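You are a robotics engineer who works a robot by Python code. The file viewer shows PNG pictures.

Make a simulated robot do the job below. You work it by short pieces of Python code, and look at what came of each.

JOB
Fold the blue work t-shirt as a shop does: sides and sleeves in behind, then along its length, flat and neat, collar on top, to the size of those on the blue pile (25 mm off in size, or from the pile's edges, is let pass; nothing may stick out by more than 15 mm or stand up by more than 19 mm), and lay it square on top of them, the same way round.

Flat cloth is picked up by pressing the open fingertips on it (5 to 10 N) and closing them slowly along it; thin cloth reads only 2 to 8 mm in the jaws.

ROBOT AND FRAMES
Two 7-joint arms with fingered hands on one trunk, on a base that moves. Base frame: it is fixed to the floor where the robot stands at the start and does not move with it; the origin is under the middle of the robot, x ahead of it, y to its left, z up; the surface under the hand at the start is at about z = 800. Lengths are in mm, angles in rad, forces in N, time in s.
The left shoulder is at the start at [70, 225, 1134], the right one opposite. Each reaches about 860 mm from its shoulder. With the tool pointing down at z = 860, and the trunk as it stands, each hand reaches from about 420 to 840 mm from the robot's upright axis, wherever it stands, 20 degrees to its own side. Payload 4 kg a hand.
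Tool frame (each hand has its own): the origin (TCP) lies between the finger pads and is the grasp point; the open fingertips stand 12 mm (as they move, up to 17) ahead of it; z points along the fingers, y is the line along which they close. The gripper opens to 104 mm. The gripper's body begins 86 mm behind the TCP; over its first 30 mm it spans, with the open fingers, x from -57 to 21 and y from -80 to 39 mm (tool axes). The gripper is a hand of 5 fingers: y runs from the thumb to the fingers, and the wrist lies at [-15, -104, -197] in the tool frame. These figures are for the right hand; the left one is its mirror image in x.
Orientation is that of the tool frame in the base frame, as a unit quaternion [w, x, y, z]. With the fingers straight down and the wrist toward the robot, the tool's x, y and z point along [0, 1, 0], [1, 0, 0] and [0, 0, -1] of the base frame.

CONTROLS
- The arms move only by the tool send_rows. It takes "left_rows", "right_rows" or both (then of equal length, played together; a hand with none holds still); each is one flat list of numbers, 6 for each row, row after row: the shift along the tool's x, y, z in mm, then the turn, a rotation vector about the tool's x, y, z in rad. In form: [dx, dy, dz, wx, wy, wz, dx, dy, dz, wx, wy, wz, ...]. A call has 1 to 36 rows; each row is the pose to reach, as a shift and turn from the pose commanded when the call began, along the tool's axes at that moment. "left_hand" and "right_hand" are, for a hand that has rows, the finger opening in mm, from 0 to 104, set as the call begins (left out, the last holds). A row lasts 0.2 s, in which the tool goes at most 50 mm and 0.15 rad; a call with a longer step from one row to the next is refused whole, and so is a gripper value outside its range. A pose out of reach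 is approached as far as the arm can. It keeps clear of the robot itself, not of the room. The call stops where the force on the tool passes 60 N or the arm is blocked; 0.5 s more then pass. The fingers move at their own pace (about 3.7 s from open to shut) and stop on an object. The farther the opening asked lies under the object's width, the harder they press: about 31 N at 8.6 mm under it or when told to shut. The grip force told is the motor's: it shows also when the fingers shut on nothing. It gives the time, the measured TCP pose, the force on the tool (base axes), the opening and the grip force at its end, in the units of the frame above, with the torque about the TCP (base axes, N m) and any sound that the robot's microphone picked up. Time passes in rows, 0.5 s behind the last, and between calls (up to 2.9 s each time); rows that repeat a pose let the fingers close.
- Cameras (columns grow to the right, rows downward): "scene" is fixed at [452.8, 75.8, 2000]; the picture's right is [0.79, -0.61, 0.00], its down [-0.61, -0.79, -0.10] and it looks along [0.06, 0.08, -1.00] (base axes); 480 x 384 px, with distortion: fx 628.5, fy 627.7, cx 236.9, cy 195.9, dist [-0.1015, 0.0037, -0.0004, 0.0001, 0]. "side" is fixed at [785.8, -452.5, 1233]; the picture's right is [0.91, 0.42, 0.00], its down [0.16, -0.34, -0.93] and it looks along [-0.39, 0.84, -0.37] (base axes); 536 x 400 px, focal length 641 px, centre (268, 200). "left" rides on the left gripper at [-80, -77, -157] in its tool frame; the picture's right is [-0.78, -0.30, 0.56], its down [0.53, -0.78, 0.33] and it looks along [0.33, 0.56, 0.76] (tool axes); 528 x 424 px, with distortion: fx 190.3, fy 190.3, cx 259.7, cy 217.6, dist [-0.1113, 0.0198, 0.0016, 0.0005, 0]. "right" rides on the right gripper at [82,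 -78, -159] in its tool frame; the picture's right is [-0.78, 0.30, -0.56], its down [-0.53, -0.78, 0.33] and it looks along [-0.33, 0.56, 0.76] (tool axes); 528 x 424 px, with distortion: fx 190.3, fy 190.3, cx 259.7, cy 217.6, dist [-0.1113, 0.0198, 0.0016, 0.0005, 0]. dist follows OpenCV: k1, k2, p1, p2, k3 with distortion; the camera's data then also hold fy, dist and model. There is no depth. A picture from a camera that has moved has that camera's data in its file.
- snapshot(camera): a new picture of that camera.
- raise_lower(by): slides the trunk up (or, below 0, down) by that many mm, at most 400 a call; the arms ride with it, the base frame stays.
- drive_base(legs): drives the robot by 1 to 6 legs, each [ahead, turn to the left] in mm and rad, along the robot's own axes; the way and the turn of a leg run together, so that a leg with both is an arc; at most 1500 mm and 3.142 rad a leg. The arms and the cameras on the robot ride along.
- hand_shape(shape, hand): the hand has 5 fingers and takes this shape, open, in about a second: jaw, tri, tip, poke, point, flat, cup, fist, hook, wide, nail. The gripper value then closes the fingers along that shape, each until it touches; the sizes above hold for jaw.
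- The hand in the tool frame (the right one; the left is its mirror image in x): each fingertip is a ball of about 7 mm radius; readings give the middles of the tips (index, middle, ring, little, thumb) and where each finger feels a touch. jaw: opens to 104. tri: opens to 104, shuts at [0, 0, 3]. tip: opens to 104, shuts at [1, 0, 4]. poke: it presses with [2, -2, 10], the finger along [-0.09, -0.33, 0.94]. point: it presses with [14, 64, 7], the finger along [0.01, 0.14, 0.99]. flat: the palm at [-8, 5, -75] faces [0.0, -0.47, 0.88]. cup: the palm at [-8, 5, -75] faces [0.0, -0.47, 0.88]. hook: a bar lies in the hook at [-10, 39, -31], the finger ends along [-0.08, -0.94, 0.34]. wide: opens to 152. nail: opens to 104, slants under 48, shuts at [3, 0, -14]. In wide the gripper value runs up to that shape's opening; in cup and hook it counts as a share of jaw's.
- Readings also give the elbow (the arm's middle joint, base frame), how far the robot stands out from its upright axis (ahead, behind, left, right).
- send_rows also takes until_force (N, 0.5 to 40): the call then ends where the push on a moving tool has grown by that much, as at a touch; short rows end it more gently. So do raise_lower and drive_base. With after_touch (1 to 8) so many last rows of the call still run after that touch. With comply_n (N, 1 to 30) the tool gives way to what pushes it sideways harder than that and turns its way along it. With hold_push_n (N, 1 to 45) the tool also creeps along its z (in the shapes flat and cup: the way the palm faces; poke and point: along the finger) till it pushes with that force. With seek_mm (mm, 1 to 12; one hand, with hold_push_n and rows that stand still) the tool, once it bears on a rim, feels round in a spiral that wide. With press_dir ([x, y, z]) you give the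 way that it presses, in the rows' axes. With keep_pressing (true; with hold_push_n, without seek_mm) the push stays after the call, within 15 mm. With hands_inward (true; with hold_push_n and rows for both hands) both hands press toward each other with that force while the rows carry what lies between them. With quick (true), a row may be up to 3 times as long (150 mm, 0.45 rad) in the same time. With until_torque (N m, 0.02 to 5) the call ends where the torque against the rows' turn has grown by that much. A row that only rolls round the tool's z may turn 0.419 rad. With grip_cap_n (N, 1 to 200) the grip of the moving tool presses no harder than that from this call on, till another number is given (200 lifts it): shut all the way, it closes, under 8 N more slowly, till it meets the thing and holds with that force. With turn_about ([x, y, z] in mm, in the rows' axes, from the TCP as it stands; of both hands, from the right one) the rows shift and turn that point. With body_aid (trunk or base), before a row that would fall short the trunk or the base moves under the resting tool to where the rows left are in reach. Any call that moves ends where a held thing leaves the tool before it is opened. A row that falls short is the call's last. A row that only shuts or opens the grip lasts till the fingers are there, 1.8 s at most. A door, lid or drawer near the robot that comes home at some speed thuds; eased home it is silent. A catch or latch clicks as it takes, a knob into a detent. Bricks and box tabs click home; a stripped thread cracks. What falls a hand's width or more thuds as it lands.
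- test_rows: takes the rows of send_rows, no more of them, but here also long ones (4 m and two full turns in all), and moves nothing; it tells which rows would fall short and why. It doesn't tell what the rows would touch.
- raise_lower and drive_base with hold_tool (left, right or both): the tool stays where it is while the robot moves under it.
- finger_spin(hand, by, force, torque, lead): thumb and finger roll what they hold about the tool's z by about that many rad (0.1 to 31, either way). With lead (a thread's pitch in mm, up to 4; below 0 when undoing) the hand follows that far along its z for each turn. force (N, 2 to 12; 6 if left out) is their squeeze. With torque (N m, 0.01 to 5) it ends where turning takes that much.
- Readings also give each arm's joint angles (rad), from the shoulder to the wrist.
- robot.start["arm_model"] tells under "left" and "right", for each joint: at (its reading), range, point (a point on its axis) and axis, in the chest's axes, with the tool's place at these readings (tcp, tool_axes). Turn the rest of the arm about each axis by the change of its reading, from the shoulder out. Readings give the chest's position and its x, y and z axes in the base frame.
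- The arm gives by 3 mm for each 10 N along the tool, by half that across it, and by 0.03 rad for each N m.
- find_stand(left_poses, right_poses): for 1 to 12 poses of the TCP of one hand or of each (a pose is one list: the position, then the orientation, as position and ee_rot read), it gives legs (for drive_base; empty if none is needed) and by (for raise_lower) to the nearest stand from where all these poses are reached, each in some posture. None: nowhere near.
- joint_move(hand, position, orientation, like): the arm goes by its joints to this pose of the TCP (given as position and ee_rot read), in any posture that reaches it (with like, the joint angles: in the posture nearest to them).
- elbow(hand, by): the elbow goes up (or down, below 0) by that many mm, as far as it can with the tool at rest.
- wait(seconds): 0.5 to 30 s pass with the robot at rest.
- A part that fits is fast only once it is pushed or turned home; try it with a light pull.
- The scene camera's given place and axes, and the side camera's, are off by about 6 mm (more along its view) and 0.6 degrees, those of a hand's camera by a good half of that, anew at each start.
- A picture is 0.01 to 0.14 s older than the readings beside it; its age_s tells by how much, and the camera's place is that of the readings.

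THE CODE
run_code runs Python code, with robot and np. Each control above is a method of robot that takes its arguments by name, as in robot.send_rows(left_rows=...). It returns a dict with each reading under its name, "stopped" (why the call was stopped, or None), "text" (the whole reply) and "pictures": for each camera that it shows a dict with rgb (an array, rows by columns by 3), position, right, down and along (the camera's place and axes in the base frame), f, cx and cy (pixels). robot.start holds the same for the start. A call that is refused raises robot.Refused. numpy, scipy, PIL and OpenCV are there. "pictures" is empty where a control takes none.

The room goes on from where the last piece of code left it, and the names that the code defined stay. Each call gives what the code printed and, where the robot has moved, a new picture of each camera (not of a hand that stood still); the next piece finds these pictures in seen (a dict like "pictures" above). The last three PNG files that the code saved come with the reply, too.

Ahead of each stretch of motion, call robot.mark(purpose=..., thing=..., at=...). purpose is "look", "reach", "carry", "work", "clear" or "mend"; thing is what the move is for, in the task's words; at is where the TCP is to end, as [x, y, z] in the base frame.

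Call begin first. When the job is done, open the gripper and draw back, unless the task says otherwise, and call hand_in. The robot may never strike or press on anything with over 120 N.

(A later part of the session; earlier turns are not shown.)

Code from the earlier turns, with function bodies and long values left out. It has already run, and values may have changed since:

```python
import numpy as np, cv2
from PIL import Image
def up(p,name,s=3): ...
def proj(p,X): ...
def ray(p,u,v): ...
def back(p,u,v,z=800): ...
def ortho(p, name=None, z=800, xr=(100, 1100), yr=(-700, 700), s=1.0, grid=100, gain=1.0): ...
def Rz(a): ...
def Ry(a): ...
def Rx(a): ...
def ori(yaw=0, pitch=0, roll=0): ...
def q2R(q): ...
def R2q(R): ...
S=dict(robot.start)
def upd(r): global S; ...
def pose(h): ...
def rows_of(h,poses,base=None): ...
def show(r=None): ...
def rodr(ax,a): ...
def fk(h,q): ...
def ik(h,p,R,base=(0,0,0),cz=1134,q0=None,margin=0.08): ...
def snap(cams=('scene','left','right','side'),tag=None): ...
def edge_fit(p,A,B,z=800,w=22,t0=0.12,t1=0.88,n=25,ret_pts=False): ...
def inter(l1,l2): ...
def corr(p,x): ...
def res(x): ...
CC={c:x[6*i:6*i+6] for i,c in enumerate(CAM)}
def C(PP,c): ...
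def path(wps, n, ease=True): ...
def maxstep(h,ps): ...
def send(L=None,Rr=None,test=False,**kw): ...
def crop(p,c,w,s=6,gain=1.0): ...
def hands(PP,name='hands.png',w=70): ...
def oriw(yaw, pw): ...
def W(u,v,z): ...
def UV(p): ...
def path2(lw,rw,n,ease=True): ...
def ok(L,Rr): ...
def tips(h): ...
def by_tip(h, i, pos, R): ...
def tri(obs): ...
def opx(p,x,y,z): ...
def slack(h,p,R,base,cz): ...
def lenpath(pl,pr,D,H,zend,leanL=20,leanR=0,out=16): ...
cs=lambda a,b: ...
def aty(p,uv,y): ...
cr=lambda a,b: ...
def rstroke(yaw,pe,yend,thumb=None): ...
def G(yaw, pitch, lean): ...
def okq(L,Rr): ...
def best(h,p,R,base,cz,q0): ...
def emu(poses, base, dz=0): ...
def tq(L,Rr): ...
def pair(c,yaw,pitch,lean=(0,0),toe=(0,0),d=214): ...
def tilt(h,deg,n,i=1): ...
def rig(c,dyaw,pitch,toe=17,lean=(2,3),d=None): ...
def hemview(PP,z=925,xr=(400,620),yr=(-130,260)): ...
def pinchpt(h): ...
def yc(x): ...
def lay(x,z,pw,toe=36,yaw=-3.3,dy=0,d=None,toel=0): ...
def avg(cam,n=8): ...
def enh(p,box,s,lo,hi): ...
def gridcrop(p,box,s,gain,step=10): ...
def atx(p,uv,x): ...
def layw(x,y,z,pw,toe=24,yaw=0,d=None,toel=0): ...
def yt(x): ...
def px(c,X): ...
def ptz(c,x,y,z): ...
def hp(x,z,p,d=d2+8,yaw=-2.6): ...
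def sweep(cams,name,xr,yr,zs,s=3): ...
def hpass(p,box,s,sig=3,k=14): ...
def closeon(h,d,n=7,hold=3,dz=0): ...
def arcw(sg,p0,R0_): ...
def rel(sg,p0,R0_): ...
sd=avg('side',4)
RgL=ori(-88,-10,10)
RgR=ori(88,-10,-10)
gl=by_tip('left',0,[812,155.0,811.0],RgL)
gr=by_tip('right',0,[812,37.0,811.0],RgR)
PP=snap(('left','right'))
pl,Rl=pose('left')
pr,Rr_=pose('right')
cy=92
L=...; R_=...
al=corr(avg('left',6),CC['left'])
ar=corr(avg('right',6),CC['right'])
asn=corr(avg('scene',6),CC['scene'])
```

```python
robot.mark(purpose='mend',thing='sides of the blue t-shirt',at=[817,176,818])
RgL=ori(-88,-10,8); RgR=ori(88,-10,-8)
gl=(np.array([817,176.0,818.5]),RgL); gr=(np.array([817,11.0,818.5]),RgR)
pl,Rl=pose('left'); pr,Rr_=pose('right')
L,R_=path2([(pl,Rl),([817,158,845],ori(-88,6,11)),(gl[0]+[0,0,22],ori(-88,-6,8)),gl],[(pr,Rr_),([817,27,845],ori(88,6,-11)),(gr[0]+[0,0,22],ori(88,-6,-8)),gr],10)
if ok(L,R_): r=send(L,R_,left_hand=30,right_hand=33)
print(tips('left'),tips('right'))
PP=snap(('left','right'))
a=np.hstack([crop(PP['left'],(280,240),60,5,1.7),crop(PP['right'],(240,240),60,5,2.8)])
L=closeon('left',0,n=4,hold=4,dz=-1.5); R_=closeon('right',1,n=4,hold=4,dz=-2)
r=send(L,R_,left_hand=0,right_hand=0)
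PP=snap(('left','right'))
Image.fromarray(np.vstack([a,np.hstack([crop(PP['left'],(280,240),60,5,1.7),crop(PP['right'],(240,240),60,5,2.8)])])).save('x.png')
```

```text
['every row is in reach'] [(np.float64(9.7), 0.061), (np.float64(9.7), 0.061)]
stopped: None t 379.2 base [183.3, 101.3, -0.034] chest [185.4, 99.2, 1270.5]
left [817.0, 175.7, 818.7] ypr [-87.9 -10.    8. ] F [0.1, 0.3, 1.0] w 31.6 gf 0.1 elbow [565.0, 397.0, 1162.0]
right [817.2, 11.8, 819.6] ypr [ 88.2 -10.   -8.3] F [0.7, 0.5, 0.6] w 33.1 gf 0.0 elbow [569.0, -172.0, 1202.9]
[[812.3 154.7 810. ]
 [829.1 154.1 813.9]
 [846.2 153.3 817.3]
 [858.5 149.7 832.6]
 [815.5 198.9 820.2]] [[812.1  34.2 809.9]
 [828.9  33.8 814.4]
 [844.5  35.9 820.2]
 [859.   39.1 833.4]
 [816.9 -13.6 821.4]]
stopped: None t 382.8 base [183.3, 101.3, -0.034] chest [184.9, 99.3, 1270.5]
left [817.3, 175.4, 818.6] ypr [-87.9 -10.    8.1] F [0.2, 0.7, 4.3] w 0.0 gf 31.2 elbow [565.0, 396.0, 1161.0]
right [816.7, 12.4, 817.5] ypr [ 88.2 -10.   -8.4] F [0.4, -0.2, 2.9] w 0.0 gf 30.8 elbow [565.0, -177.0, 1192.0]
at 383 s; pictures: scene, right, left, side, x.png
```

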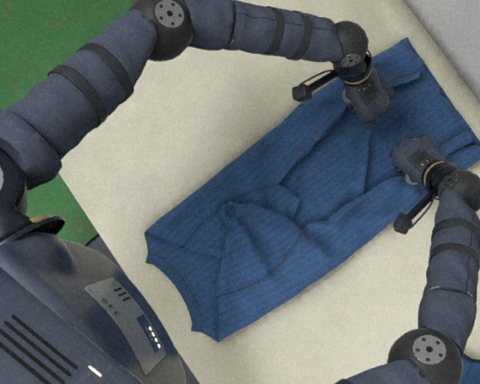

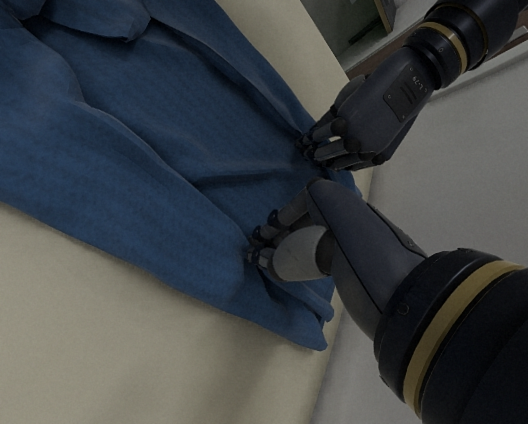

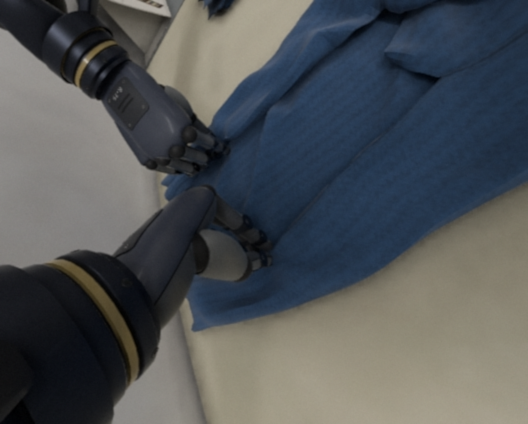

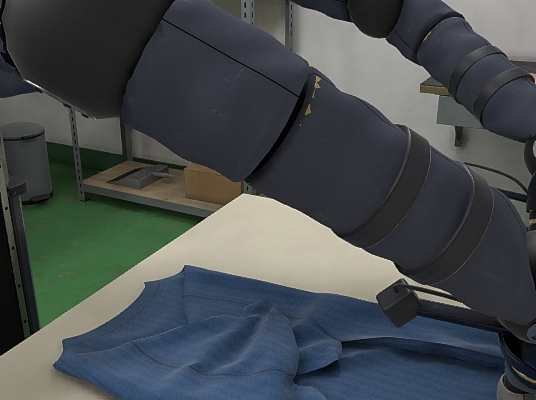

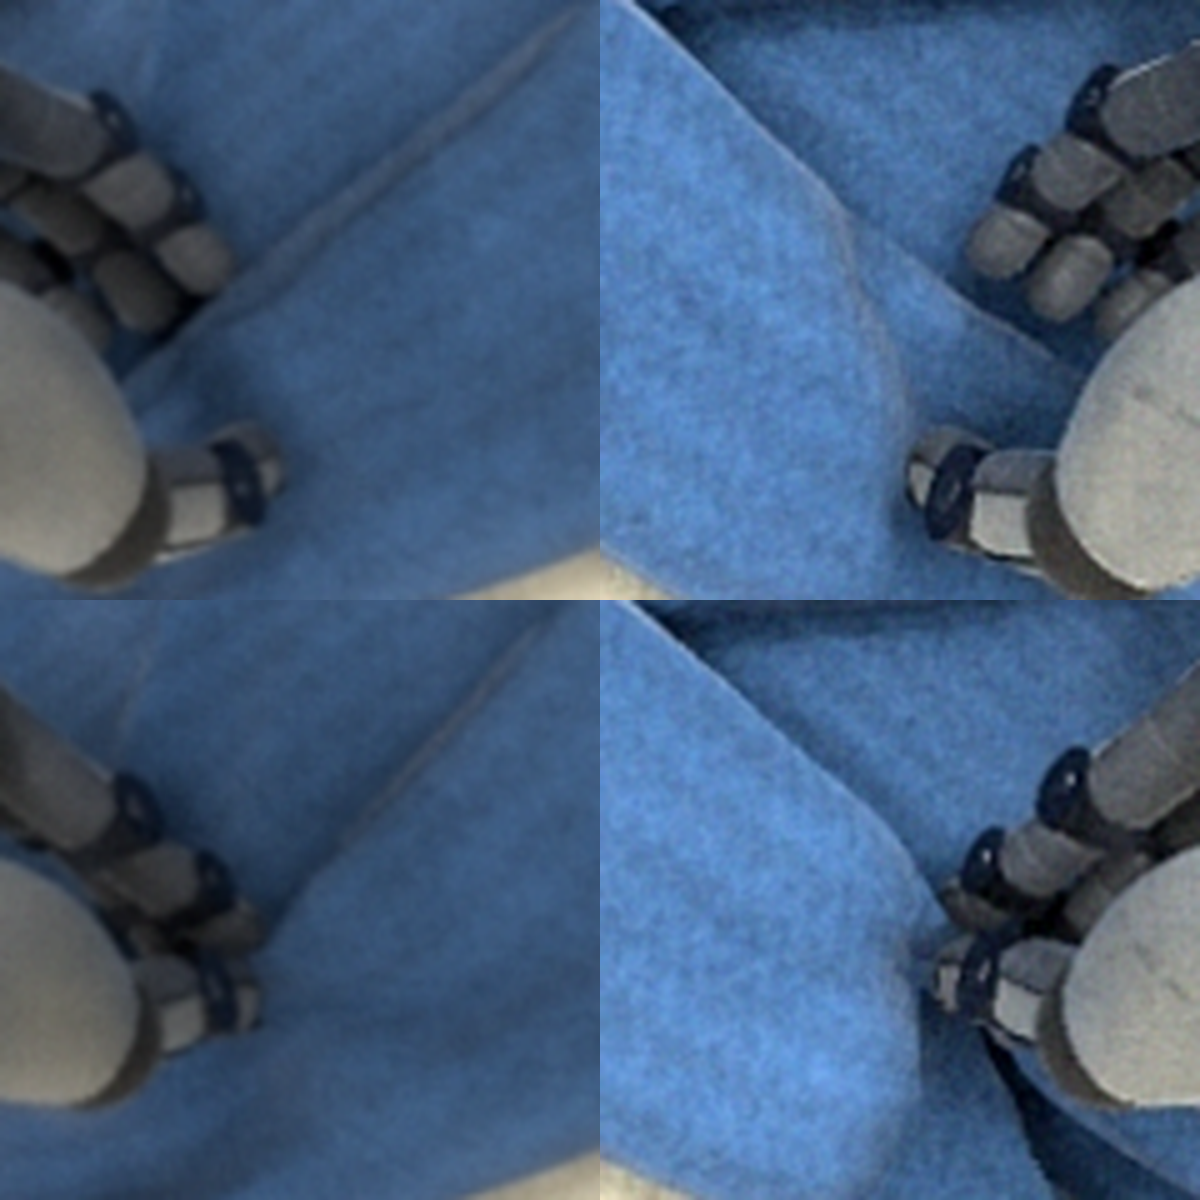

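```python
robot.mark(purpose='work',thing='sides of the blue t-shirt',at=[818,150,840])
pl,Rl=pose('left'); pr,Rr_=pose('right'); cy=92
L,R_=path2([(pl,Rl),([818,cy+78,835],ori(-88,-2,10)),([818,cy+66,842],ori(-88,8,12))],[(pr,Rr_),([818,cy-75,835],ori(88,-2,-10)),([818,cy-65,842],ori(88,8,-12))],6)
if ok(L,R_): r=send(L,R_)
al=corr(avg('left',6),CC['left']); ar=corr(avg('right',6),CC['right']); asn=corr(avg('scene',6),CC['scene'])
ortho(asn,'o.png',z=812,xr=(550,1050),yr=(-150,350),s=1.6,grid=50,gain=1.4)
Image.fromarray(np.hstack([crop(al,(300,240),130,3,1.8),crop(ar,(220,240),130,3,2.9)])).save('x.png')
```

```text
['every row is in reach'] [(np.float64(7.2), 0.065), (np.float64(7.6), 0.065)]
stopped: None t 384.5 base [183.3, 101.3, -0.034] chest [185.6, 99.2, 1270.5]
left [818.3, 158.7, 840.1] ypr [-88.2   7.7  12. ] F [-1.2, 0.8, -0.9] w 0.0 gf 31.0 elbow [540.0, 438.0, 1133.0]
right [818.6, 26.1, 841.6] ypr [ 87.8   8.  -11.9] F [-1.6, -0.8, 0.1] w 0.0 gf 31.6 elbow [545.0, -231.0, 1169.0]
left noise 3.1
right noise 4.57
scene noise 2.26
at 385 s; pictures: scene, right, left, side, o.png, x.png
```

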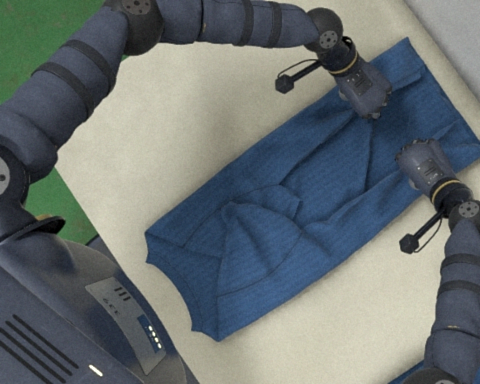

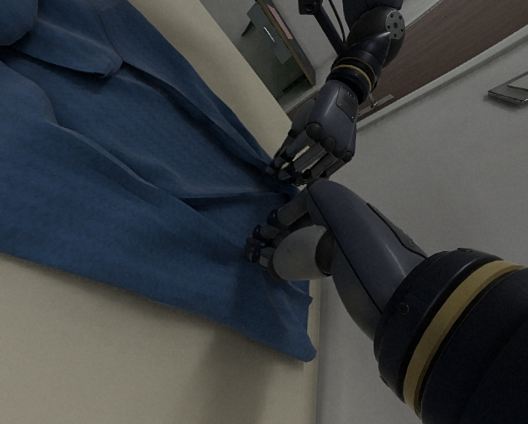

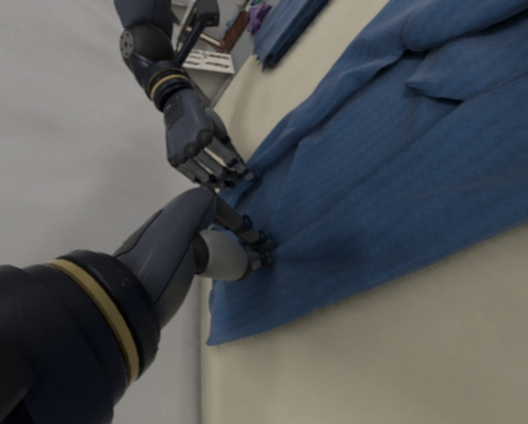

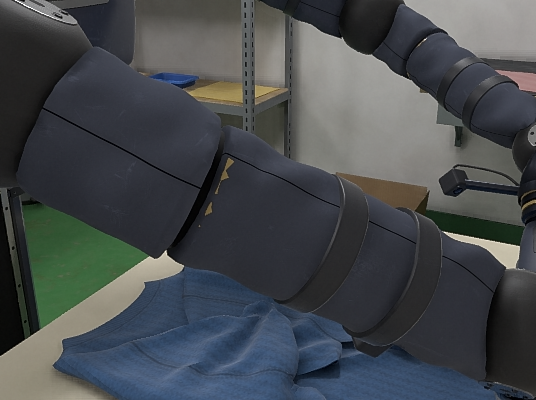

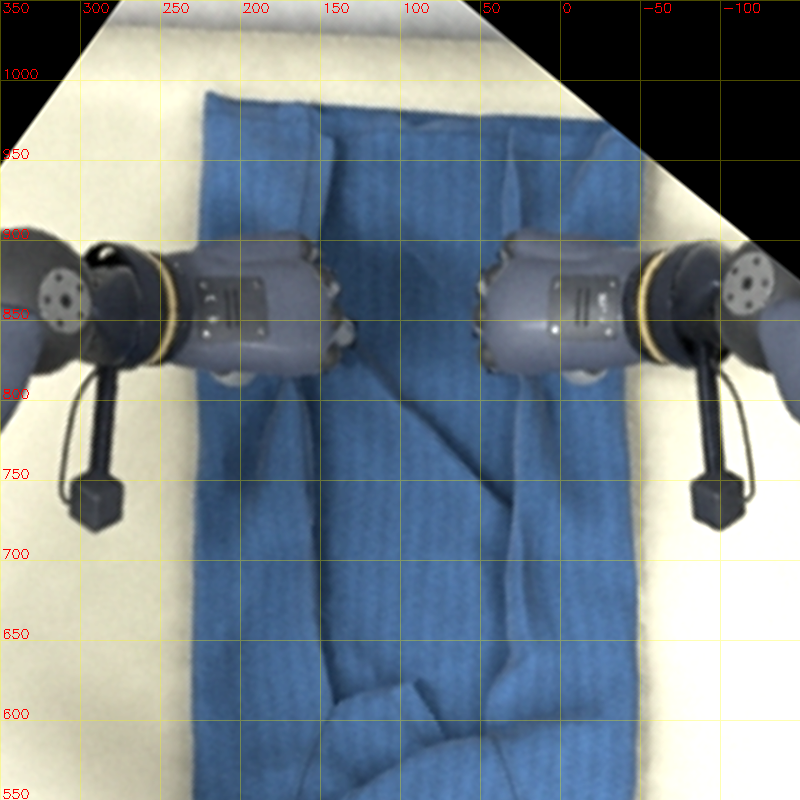

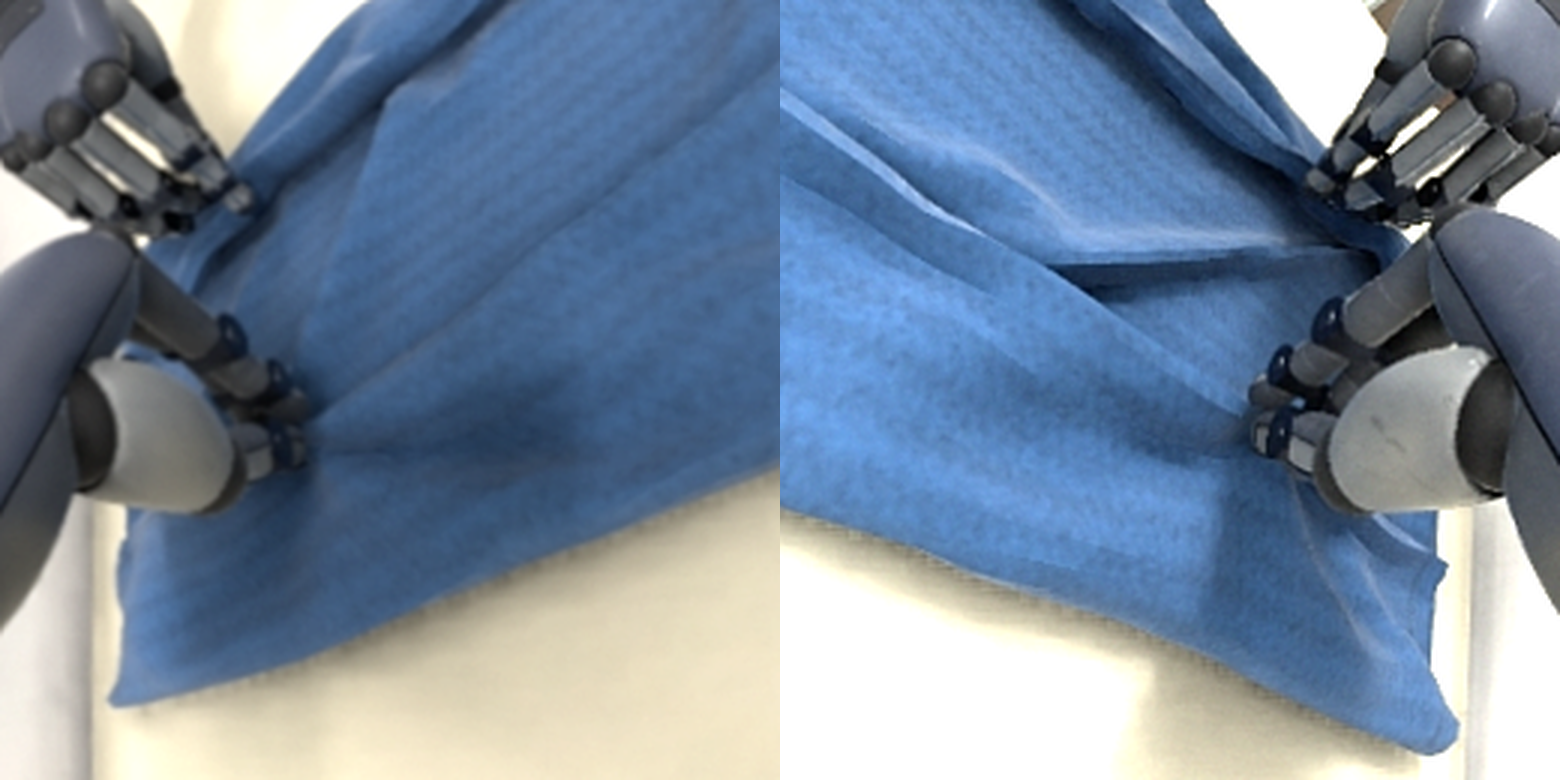

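```python
pl,Rl=pose('left'); pr,Rr_=pose('right'); cy=92
L,R_=path2([(pl,Rl),([819,cy+55,834],ori(-88,14,12)),([819,cy+50,823],ori(-88,18,12))],[(pr,Rr_),([819,cy-54,834],ori(88,14,-12)),([819,cy-50,823],ori(88,18,-12))],5)
r=send(L,R_)
assert r['stopped'] is None
asn=corr(avg('scene',4),CC['scene'])
a=ortho(asn,None,z=812,xr=(300,1020),yr=(-120,300),s=1.4,grid=50,gain=1.4)
pl,Rl=pose('left'); pr,Rr_=pose('right')
def rel(sg,p0,R0_):
    return [(p0,R0_),([819,cy+sg*47,826],ori(-sg*88,24,sg*12)),([819,cy+sg*39,828],ori(-sg*88,27,sg*12)),([816,cy+sg*44,852],ori(-sg*88,25,sg*12))]
lw,rw=rel(1,pl,Rl),rel(-1,pr,Rr_)
L1,R1=path2(lw[:3],rw[:3],6,ease=False)
L2,R2=path2(lw[2:]+[([780,200,885],ori(-88,14,8)),([700,235,890],ori(-88,10,0))],rw[2:]+[([720,40,895],ori(66,14,-6)),([580,85,890],ori(32,-4,0))],14)
robot.mark(purpose='reach',thing='right sleeve of the blue t-shirt',at=[580,85,890])
if ok(L1+L2,R1+R2): r=send(L1+L2,R1+R2,left_hand=20,right_hand=22)
al=corr(avg('left',6),CC['left']); ar=corr(avg('right',6),CC['right']); asn=corr(avg('scene',6),CC['scene'])
Image.fromarray(np.hstack([a,ortho(asn,None,z=812,xr=(300,1020),yr=(-120,300),s=1.4,grid=50,gain=1.4)])).save('o.png')
Image.fromarray(np.hstack([gridcrop(al,(260,70,440,250),4,1.9,step=20),gridcrop(ar,(140,150,320,330),4,3.0,step=20)])).save('x.png')
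```

```text
stopped: None t 386.0 base [183.3, 101.3, -0.034] chest [185.5, 99.3, 1270.6]
left [818.4, 141.5, 823.5] ypr [-87.8  17.9  12.1] F [0.1, 2.8, -0.5] w 0.0 gf 31.1 elbow [527.0, 422.0, 1099.0]
right [818.8, 43.5, 823.2] ypr [ 87.9  18.  -11.9] F [0.2, -2.2, -1.1] w 0.0 gf 31.3 elbow [532.0, -215.0, 1126.0]
scene noise 2.13
['every row is in reach'] [(np.float64(20.4), 0.047), (np.float64(28.1), 0.112)]
stopped: None t 391.7 base [183.3, 101.3, -0.034] chest [185.5, 99.6, 1269.0]
left [700.2, 235.6, 889.1] ypr [-88.2  10.2   0.2] F [-0.8, 0.9, -0.5] w 20.6 gf 0.0 elbow [478.0, 552.0, 1168.0]
right [580.2, 84.4, 889.7] ypr [32.1 -4.  -0.3] F [-1.2, -0.3, -1.5] w 22.3 gf 0.1 elbow [567.0, -213.0, 1287.0]
left noise 5.15
right noise 5.0
scene noise 2.26
at 392 s; pictures: scene, right, left, side, o.png, x.png
```

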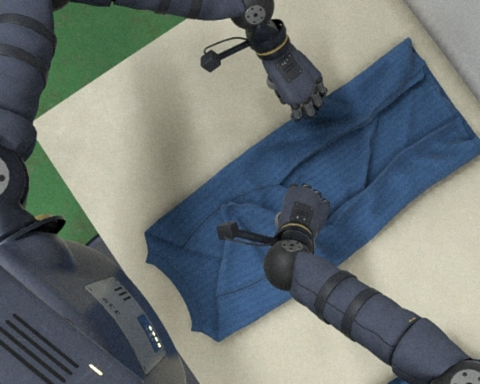

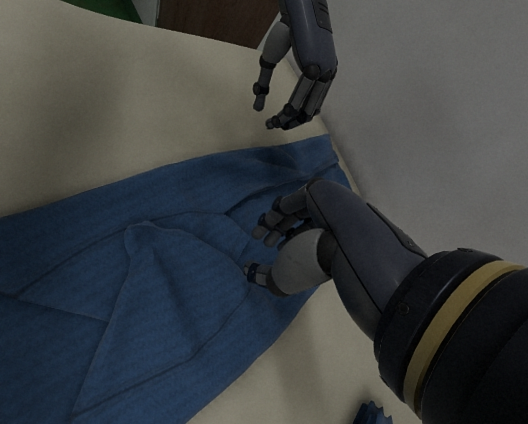

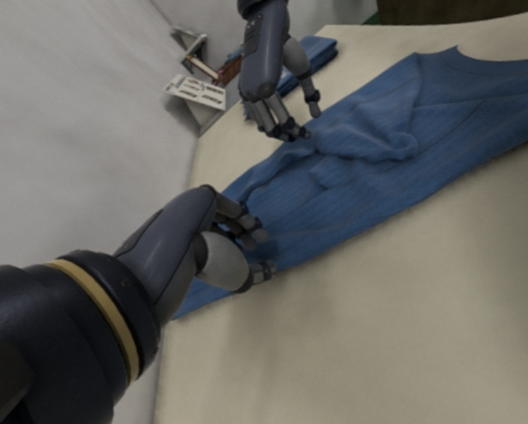

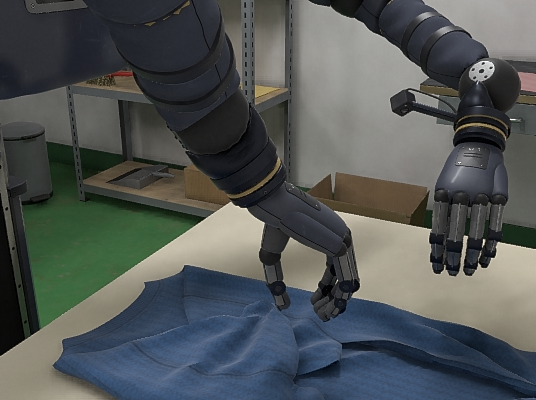

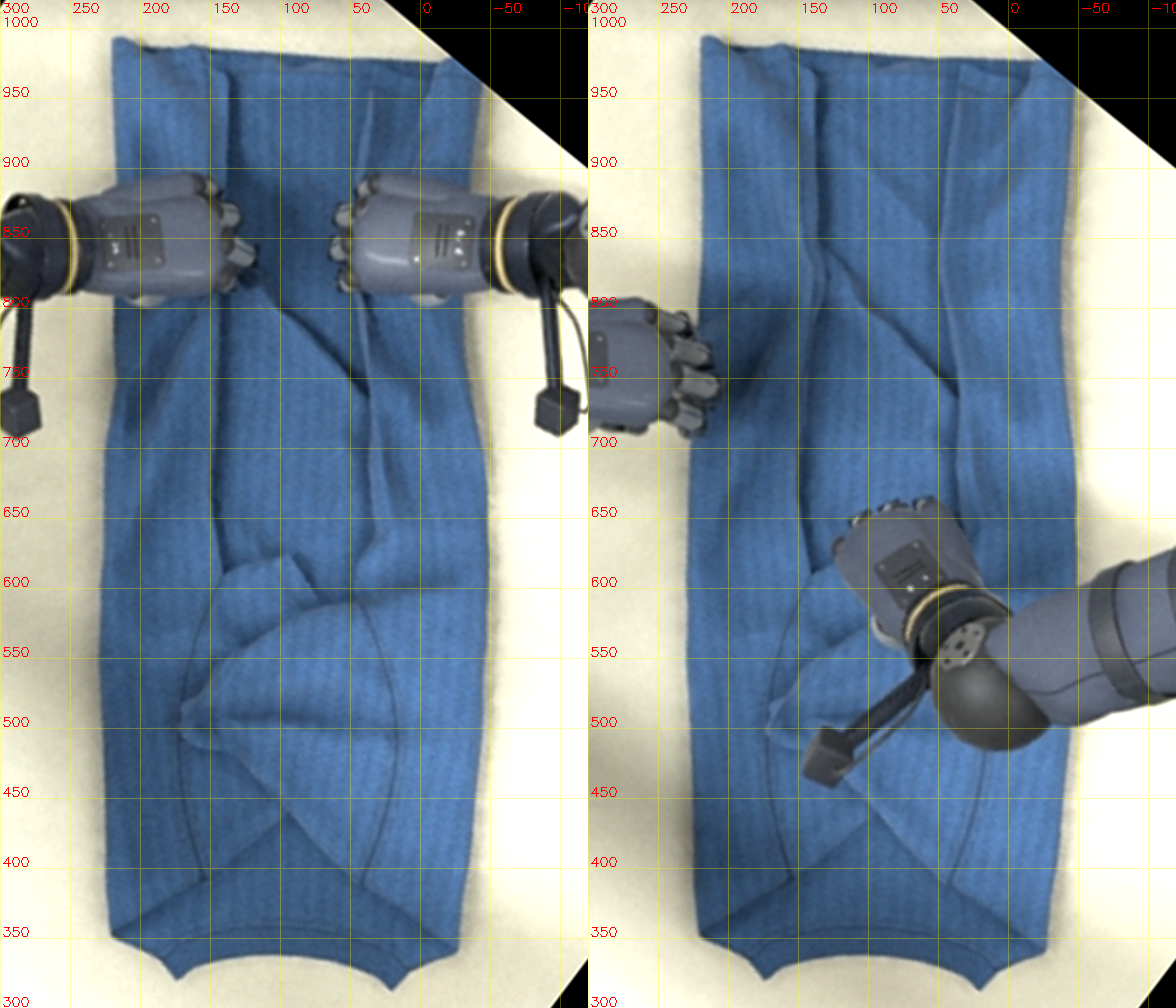

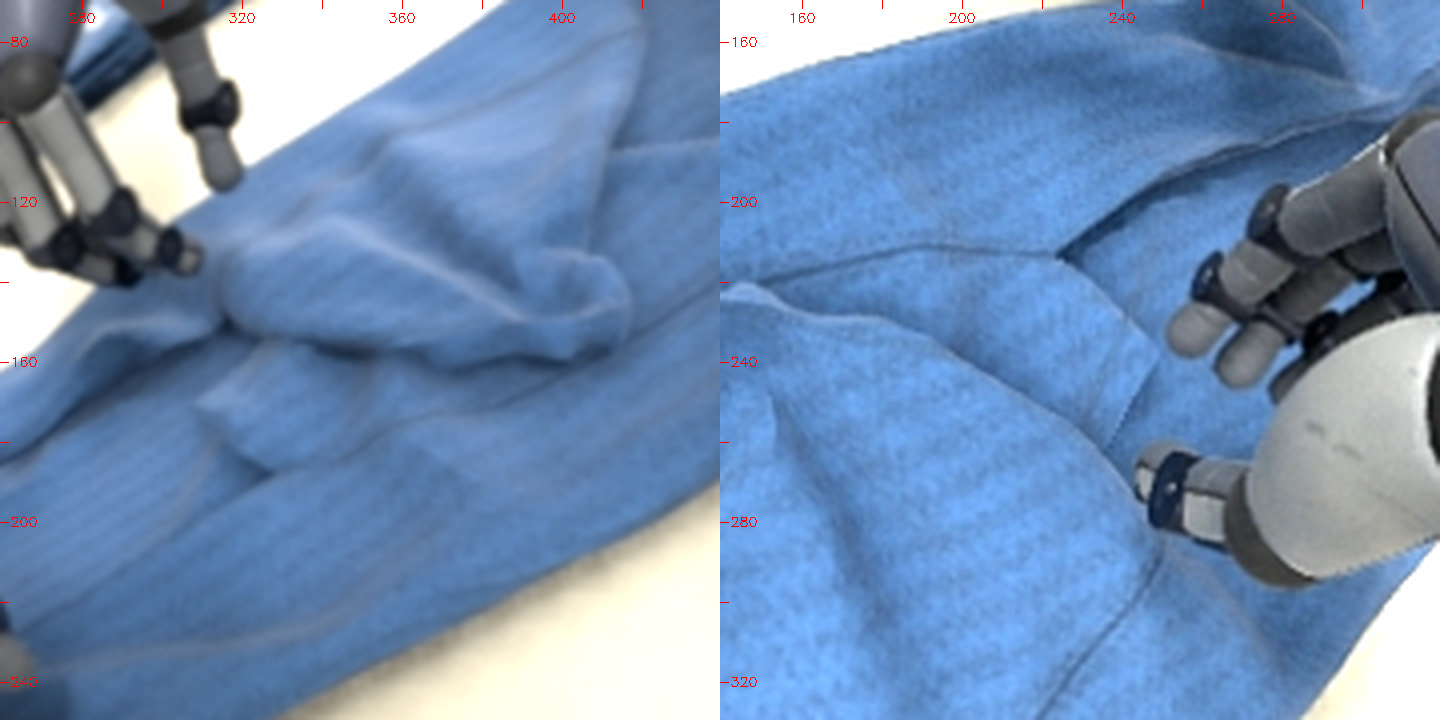

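```python
robot.mark(purpose='work',thing='right sleeve of the blue t-shirt',at=[553,88,836])
Rg=ori(32,10,0); u=np.array([np.cos(np.radians(32)),np.sin(np.radians(32)),0])
th=np.array([0,-32,3.0])
t0=np.array([549,84,827.0])
g0=t0-Rg@th
pr,Rr_=pose('right')
R_=path([(pr,Rr_),(g0+[0,0,25],Rg),(g0,Rg)],7)+path([(g0,Rg),(g0-32*u,Rg)],6)
if ok(None,R_): r=send(None,R_,right_hand=50)
print(tips('right'))
al=corr(avg('left',6),CC['left']); ar=corr(avg('right',6),CC['right']); sd=avg('side',2)
Image.fromarray(np.hstack([gridcrop(al,(280,90,430,210),5,1.9,step=20),gridcrop(ar,(160,190,310,310),5,3.0,step=20)])).save('x.png')
Image.fromarray(gridcrop(sd,(190,280,400,400),5,2.0)).save('z.png')
```

```text
['every row is in reach'] [(np.float64(10.8), 0.066)]
stopped: None t 394.6 base [183.3, 101.3, -0.034] chest [185.3, 98.9, 1269.5]
left [700.3, 234.8, 889.0] ypr [-88.2  10.2   0.2] F [0.4, 1.4, 0.1] w 20.6 gf 0.0 elbow [480.0, 551.0, 1172.0]
right [547.5, 83.4, 835.7] ypr [31.7 10.   0.3] F [-0.5, -0.8, -0.4] w 48.4 gf 0.0 elbow [518.0, -272.0, 1145.0]
[[571.2 106.  836.6]
 [580.8  90.7 836.6]
 [589.   76.1 841.8]
 [598.5  63.6 853.7]
 [520.2  65.7 827. ]]
left noise 5.94
right noise 3.42
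side noise 0.36
at 395 s; pictures: scene, right, side, x.png, z.png
```

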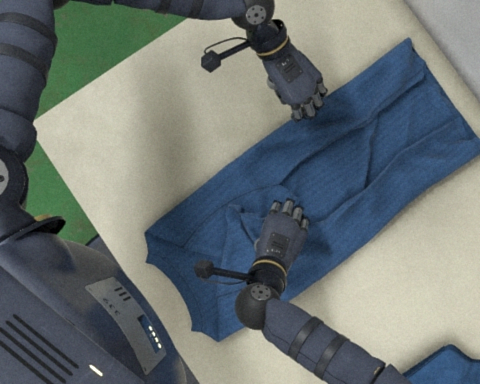

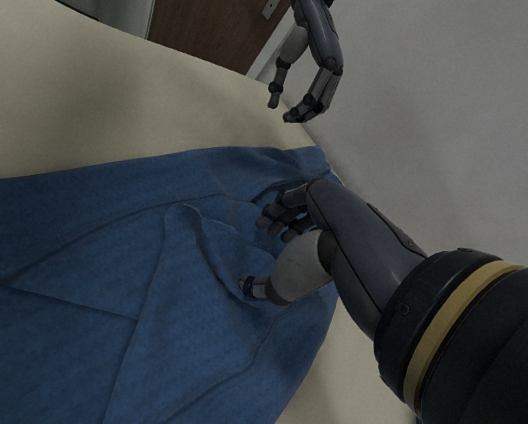

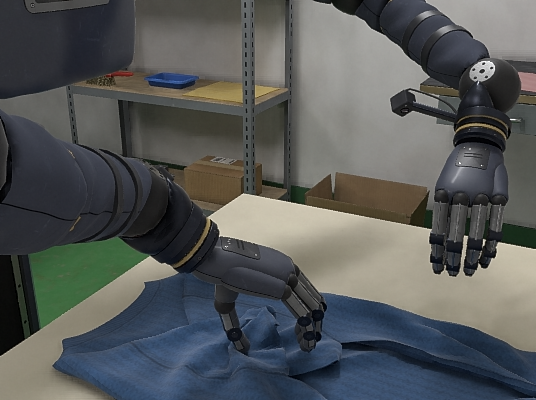

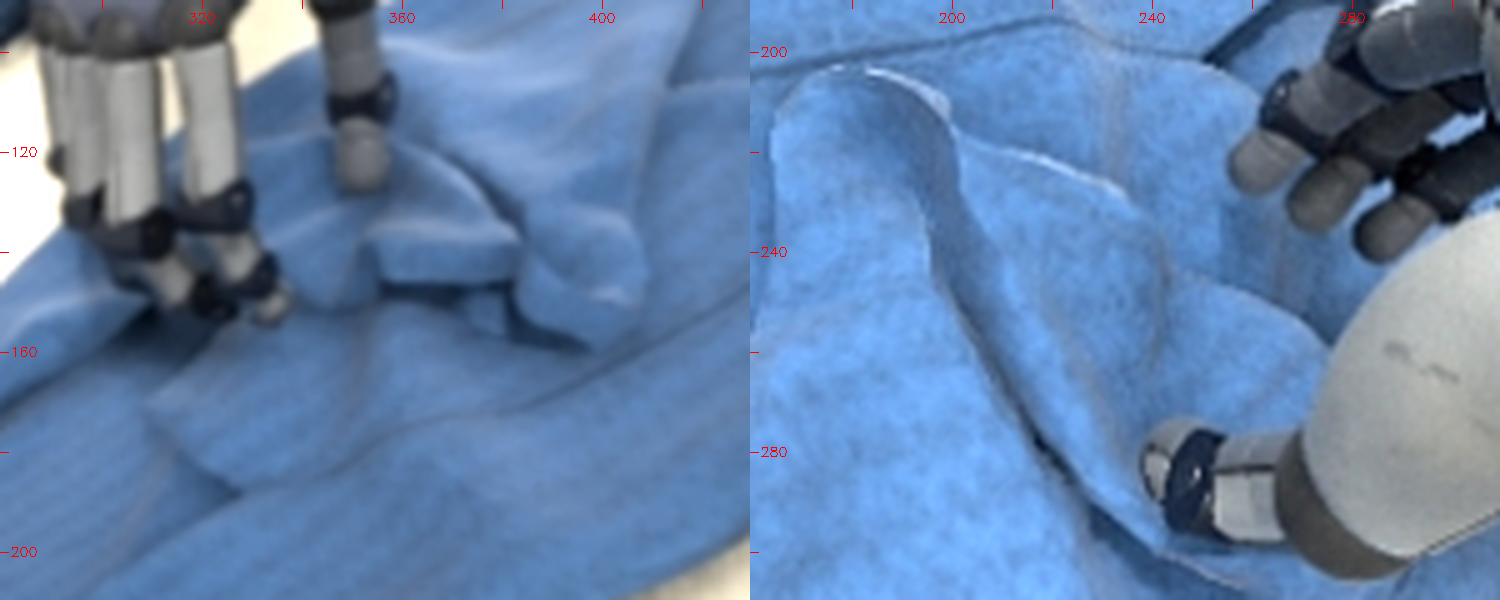

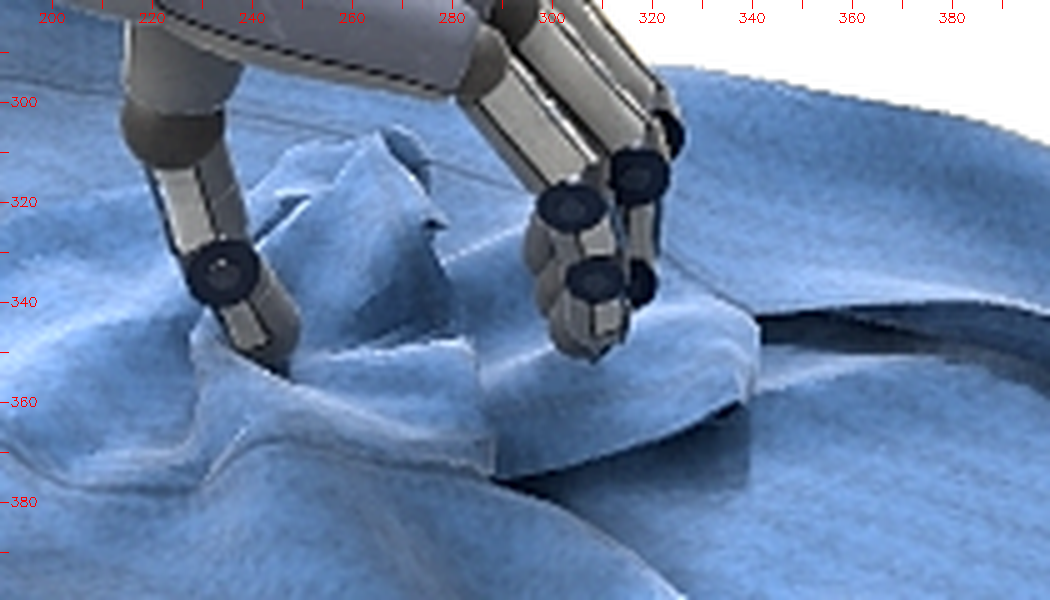

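```python
pr,Rr_=pose('right')
R_=path([(pr,Rr_),(pr+[-2,-1,18],Rr_),([556,88,862],ori(32,-2,0))],6)
r=send(None,R_,right_hand=28)
al=corr(avg('left',8),CC['left']); ar5=corr(avg('right',8),CC['right']); sd=avg('side',2)
Image.fromarray(np.hstack([gridcrop(al,(300,100,420,190),6,1.9,step=10),gridcrop(ar5,(170,205,290,295),6,3.0,step=10)])).save('x.png')
Image.fromarray(gridcrop(sd,(190,280,400,400),5,2.0)).save('z.png')
Image.fromarray(ortho(ar5,None,z=830,xr=(460,640),yr=(0,200),s=5,grid=25,gain=3.0)).save('y.png')
```

```text
stopped: None t 396.2 base [183.3, 101.3, -0.034] chest [185.7, 99.7, 1269.5]
left [700.6, 235.4, 888.7] ypr [-88.2  10.2   0.1] F [0.5, 1.5, 0.7] w 20.6 gf 0.1 elbow [480.0, 551.0, 1172.0]
right [556.5, 88.9, 862.2] ypr [32.4 -2.2  0.1] F [-0.1, 0.7, 2.0] w 28.1 gf 0.1 elbow [545.0, -252.0, 1193.0]
left noise 2.84
right noise 2.99
side noise 0.36
at 396 s; pictures: scene, right, side, x.png, z.png, y.png
```

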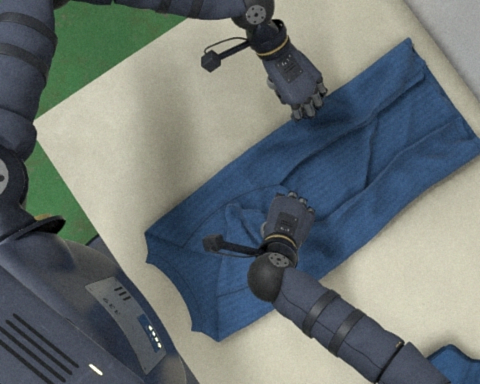

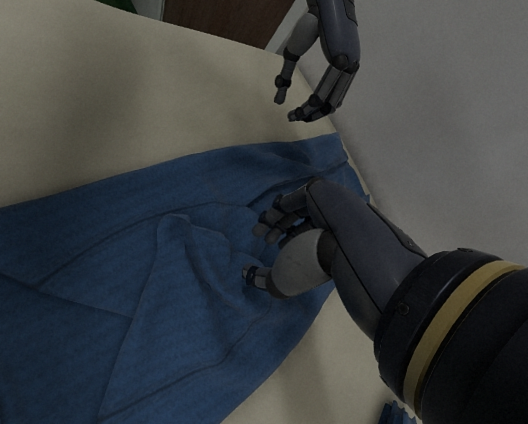

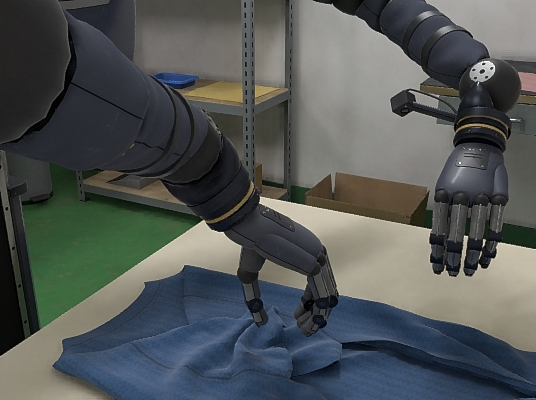

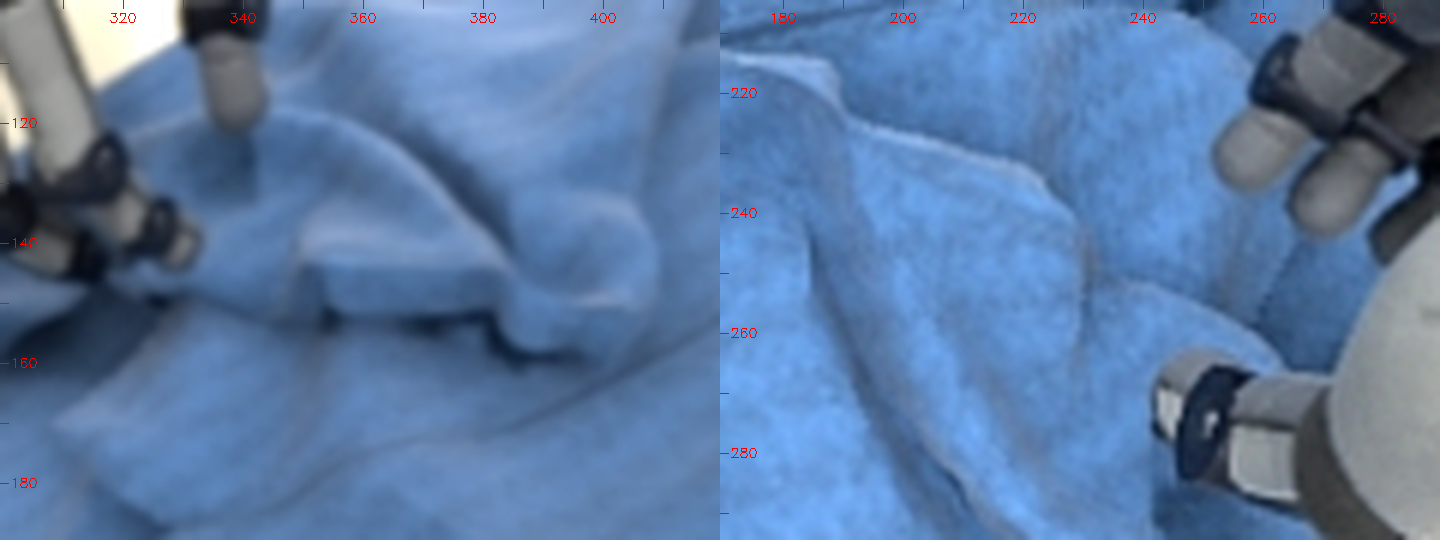

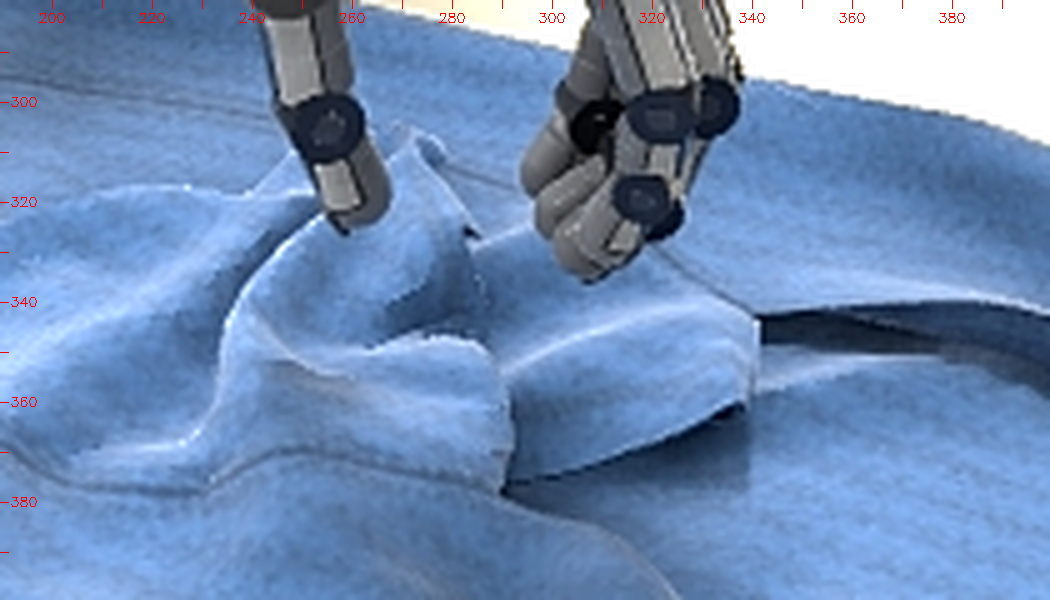

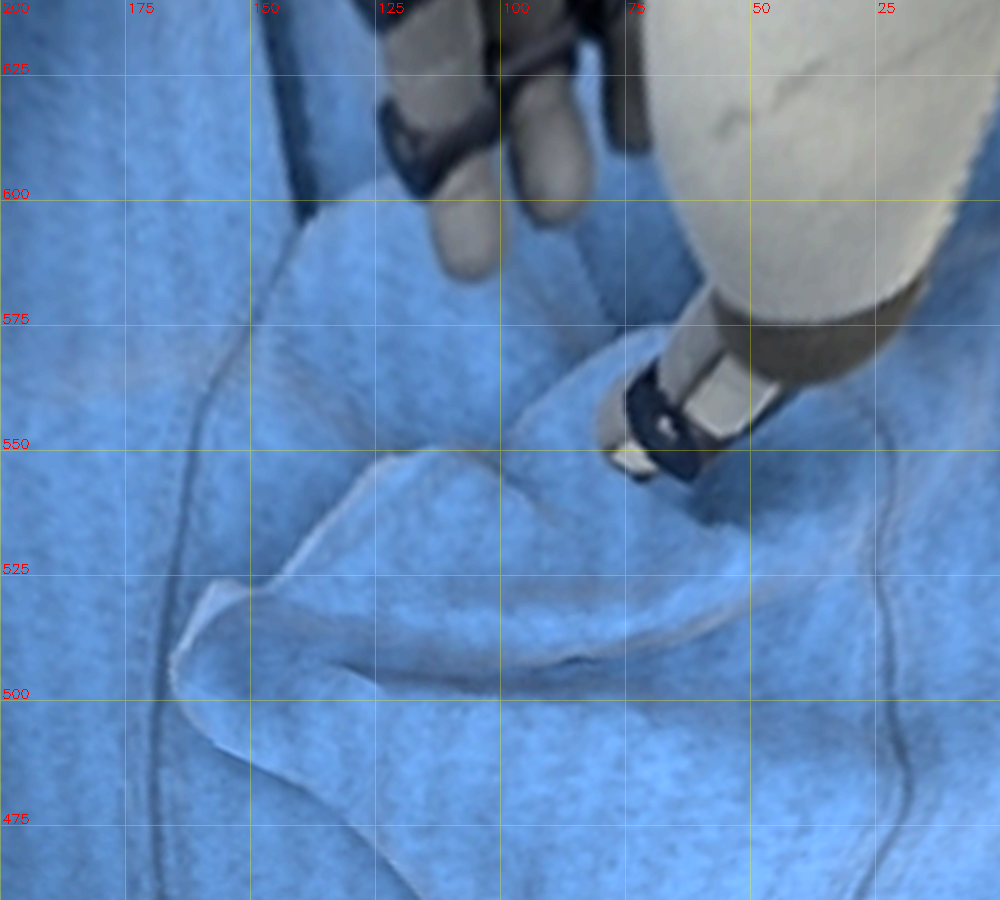

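```python
Rg=ori(38,-8,0)
g=by_tip('right',0,[556,127,825.5],Rg)
print(np.round(g[0]+np.array(S['right_fingertips'])@Rg.T,1).tolist())
pr,Rr_=pose('right')
r=send(None,path([(pr,Rr_),(g[0]+[2,0,18],Rg),g],6))
r=send(None,closeon('right',-1,n=3,hold=5,dz=-1),right_hand=0)
if r['stopped'] is None:
    pr,Rr_=pose('right')
    r=send(None,path([(pr,Rr_),(pr+[8,-2,22],ori(36,4,0)),([572,108,872],ori(34,18,0))],7))
al=corr(avg('left',8),CC['left']); ar5=corr(avg('right',8),CC['right']); sd=avg('side',2)
Image.fromarray(np.hstack([gridcrop(al,(290,95,410,185),6,1.9,step=10),gridcrop(ar5,(190,225,310,315),6,3.0,step=10)])).save('x.png')
Image.fromarray(gridcrop(sd,(190,270,400,400),5,2.0)).save('z.png')
```

```text
[[556.0, 127.0, 825.5], [565.3, 113.2, 826.0], [577.8, 101.3, 828.8], [589.4, 91.2, 840.3], [526.9, 96.3, 832.2]]
stopped: None t 397.8 base [183.3, 101.3, -0.034] chest [185.5, 99.4, 1270.7]
left [700.5, 235.4, 888.8] ypr [-88.2  10.2   0.1] F [0.6, 1.4, 1.4] w 20.6 gf 0.1 elbow [480.0, 551.0, 1173.0]
right [543.9, 109.6, 832.3] ypr [37.6 -7.9 -0.3] F [0.0, 0.0, 0.6] w 28.1 gf 0.1 elbow [555.0, -216.0, 1186.0]
stopped: None t 401.1 base [183.3, 101.3, -0.034] chest [185.5, 99.3, 1270.6]
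left [700.5, 235.3, 888.9] ypr [-88.2  10.2   0.1] F [0.9, 1.5, 1.4] w 20.6 gf 0.0 elbow [480.0, 551.0, 1173.0]
right [542.5, 108.7, 831.1] ypr [37.6 -7.8 -0.3] F [-0.4, 0.4, 0.9] w 0.0 gf 30.7 elbow [555.0, -217.0, 1185.0]
stopped: None t 403.1 base [183.3, 101.3, -0.034] chest [185.6, 99.6, 1270.4]
left [700.6, 235.5, 888.8] ypr [-88.2  10.2   0.1] F [0.5, 1.2, 1.5] w 20.6 gf 0.0 elbow [480.0, 551.0, 1173.0]
right [572.0, 108.0, 872.5] ypr [34.  18.1  0.2] F [-0.8, -2.7, 0.3] w 0.0 gf 30.9 elbow [518.0, -273.0, 1147.0]
left noise 5.3
right noise 3.18
side noise 0.36
at 403 s; pictures: scene, right, side, x.png, z.png
```

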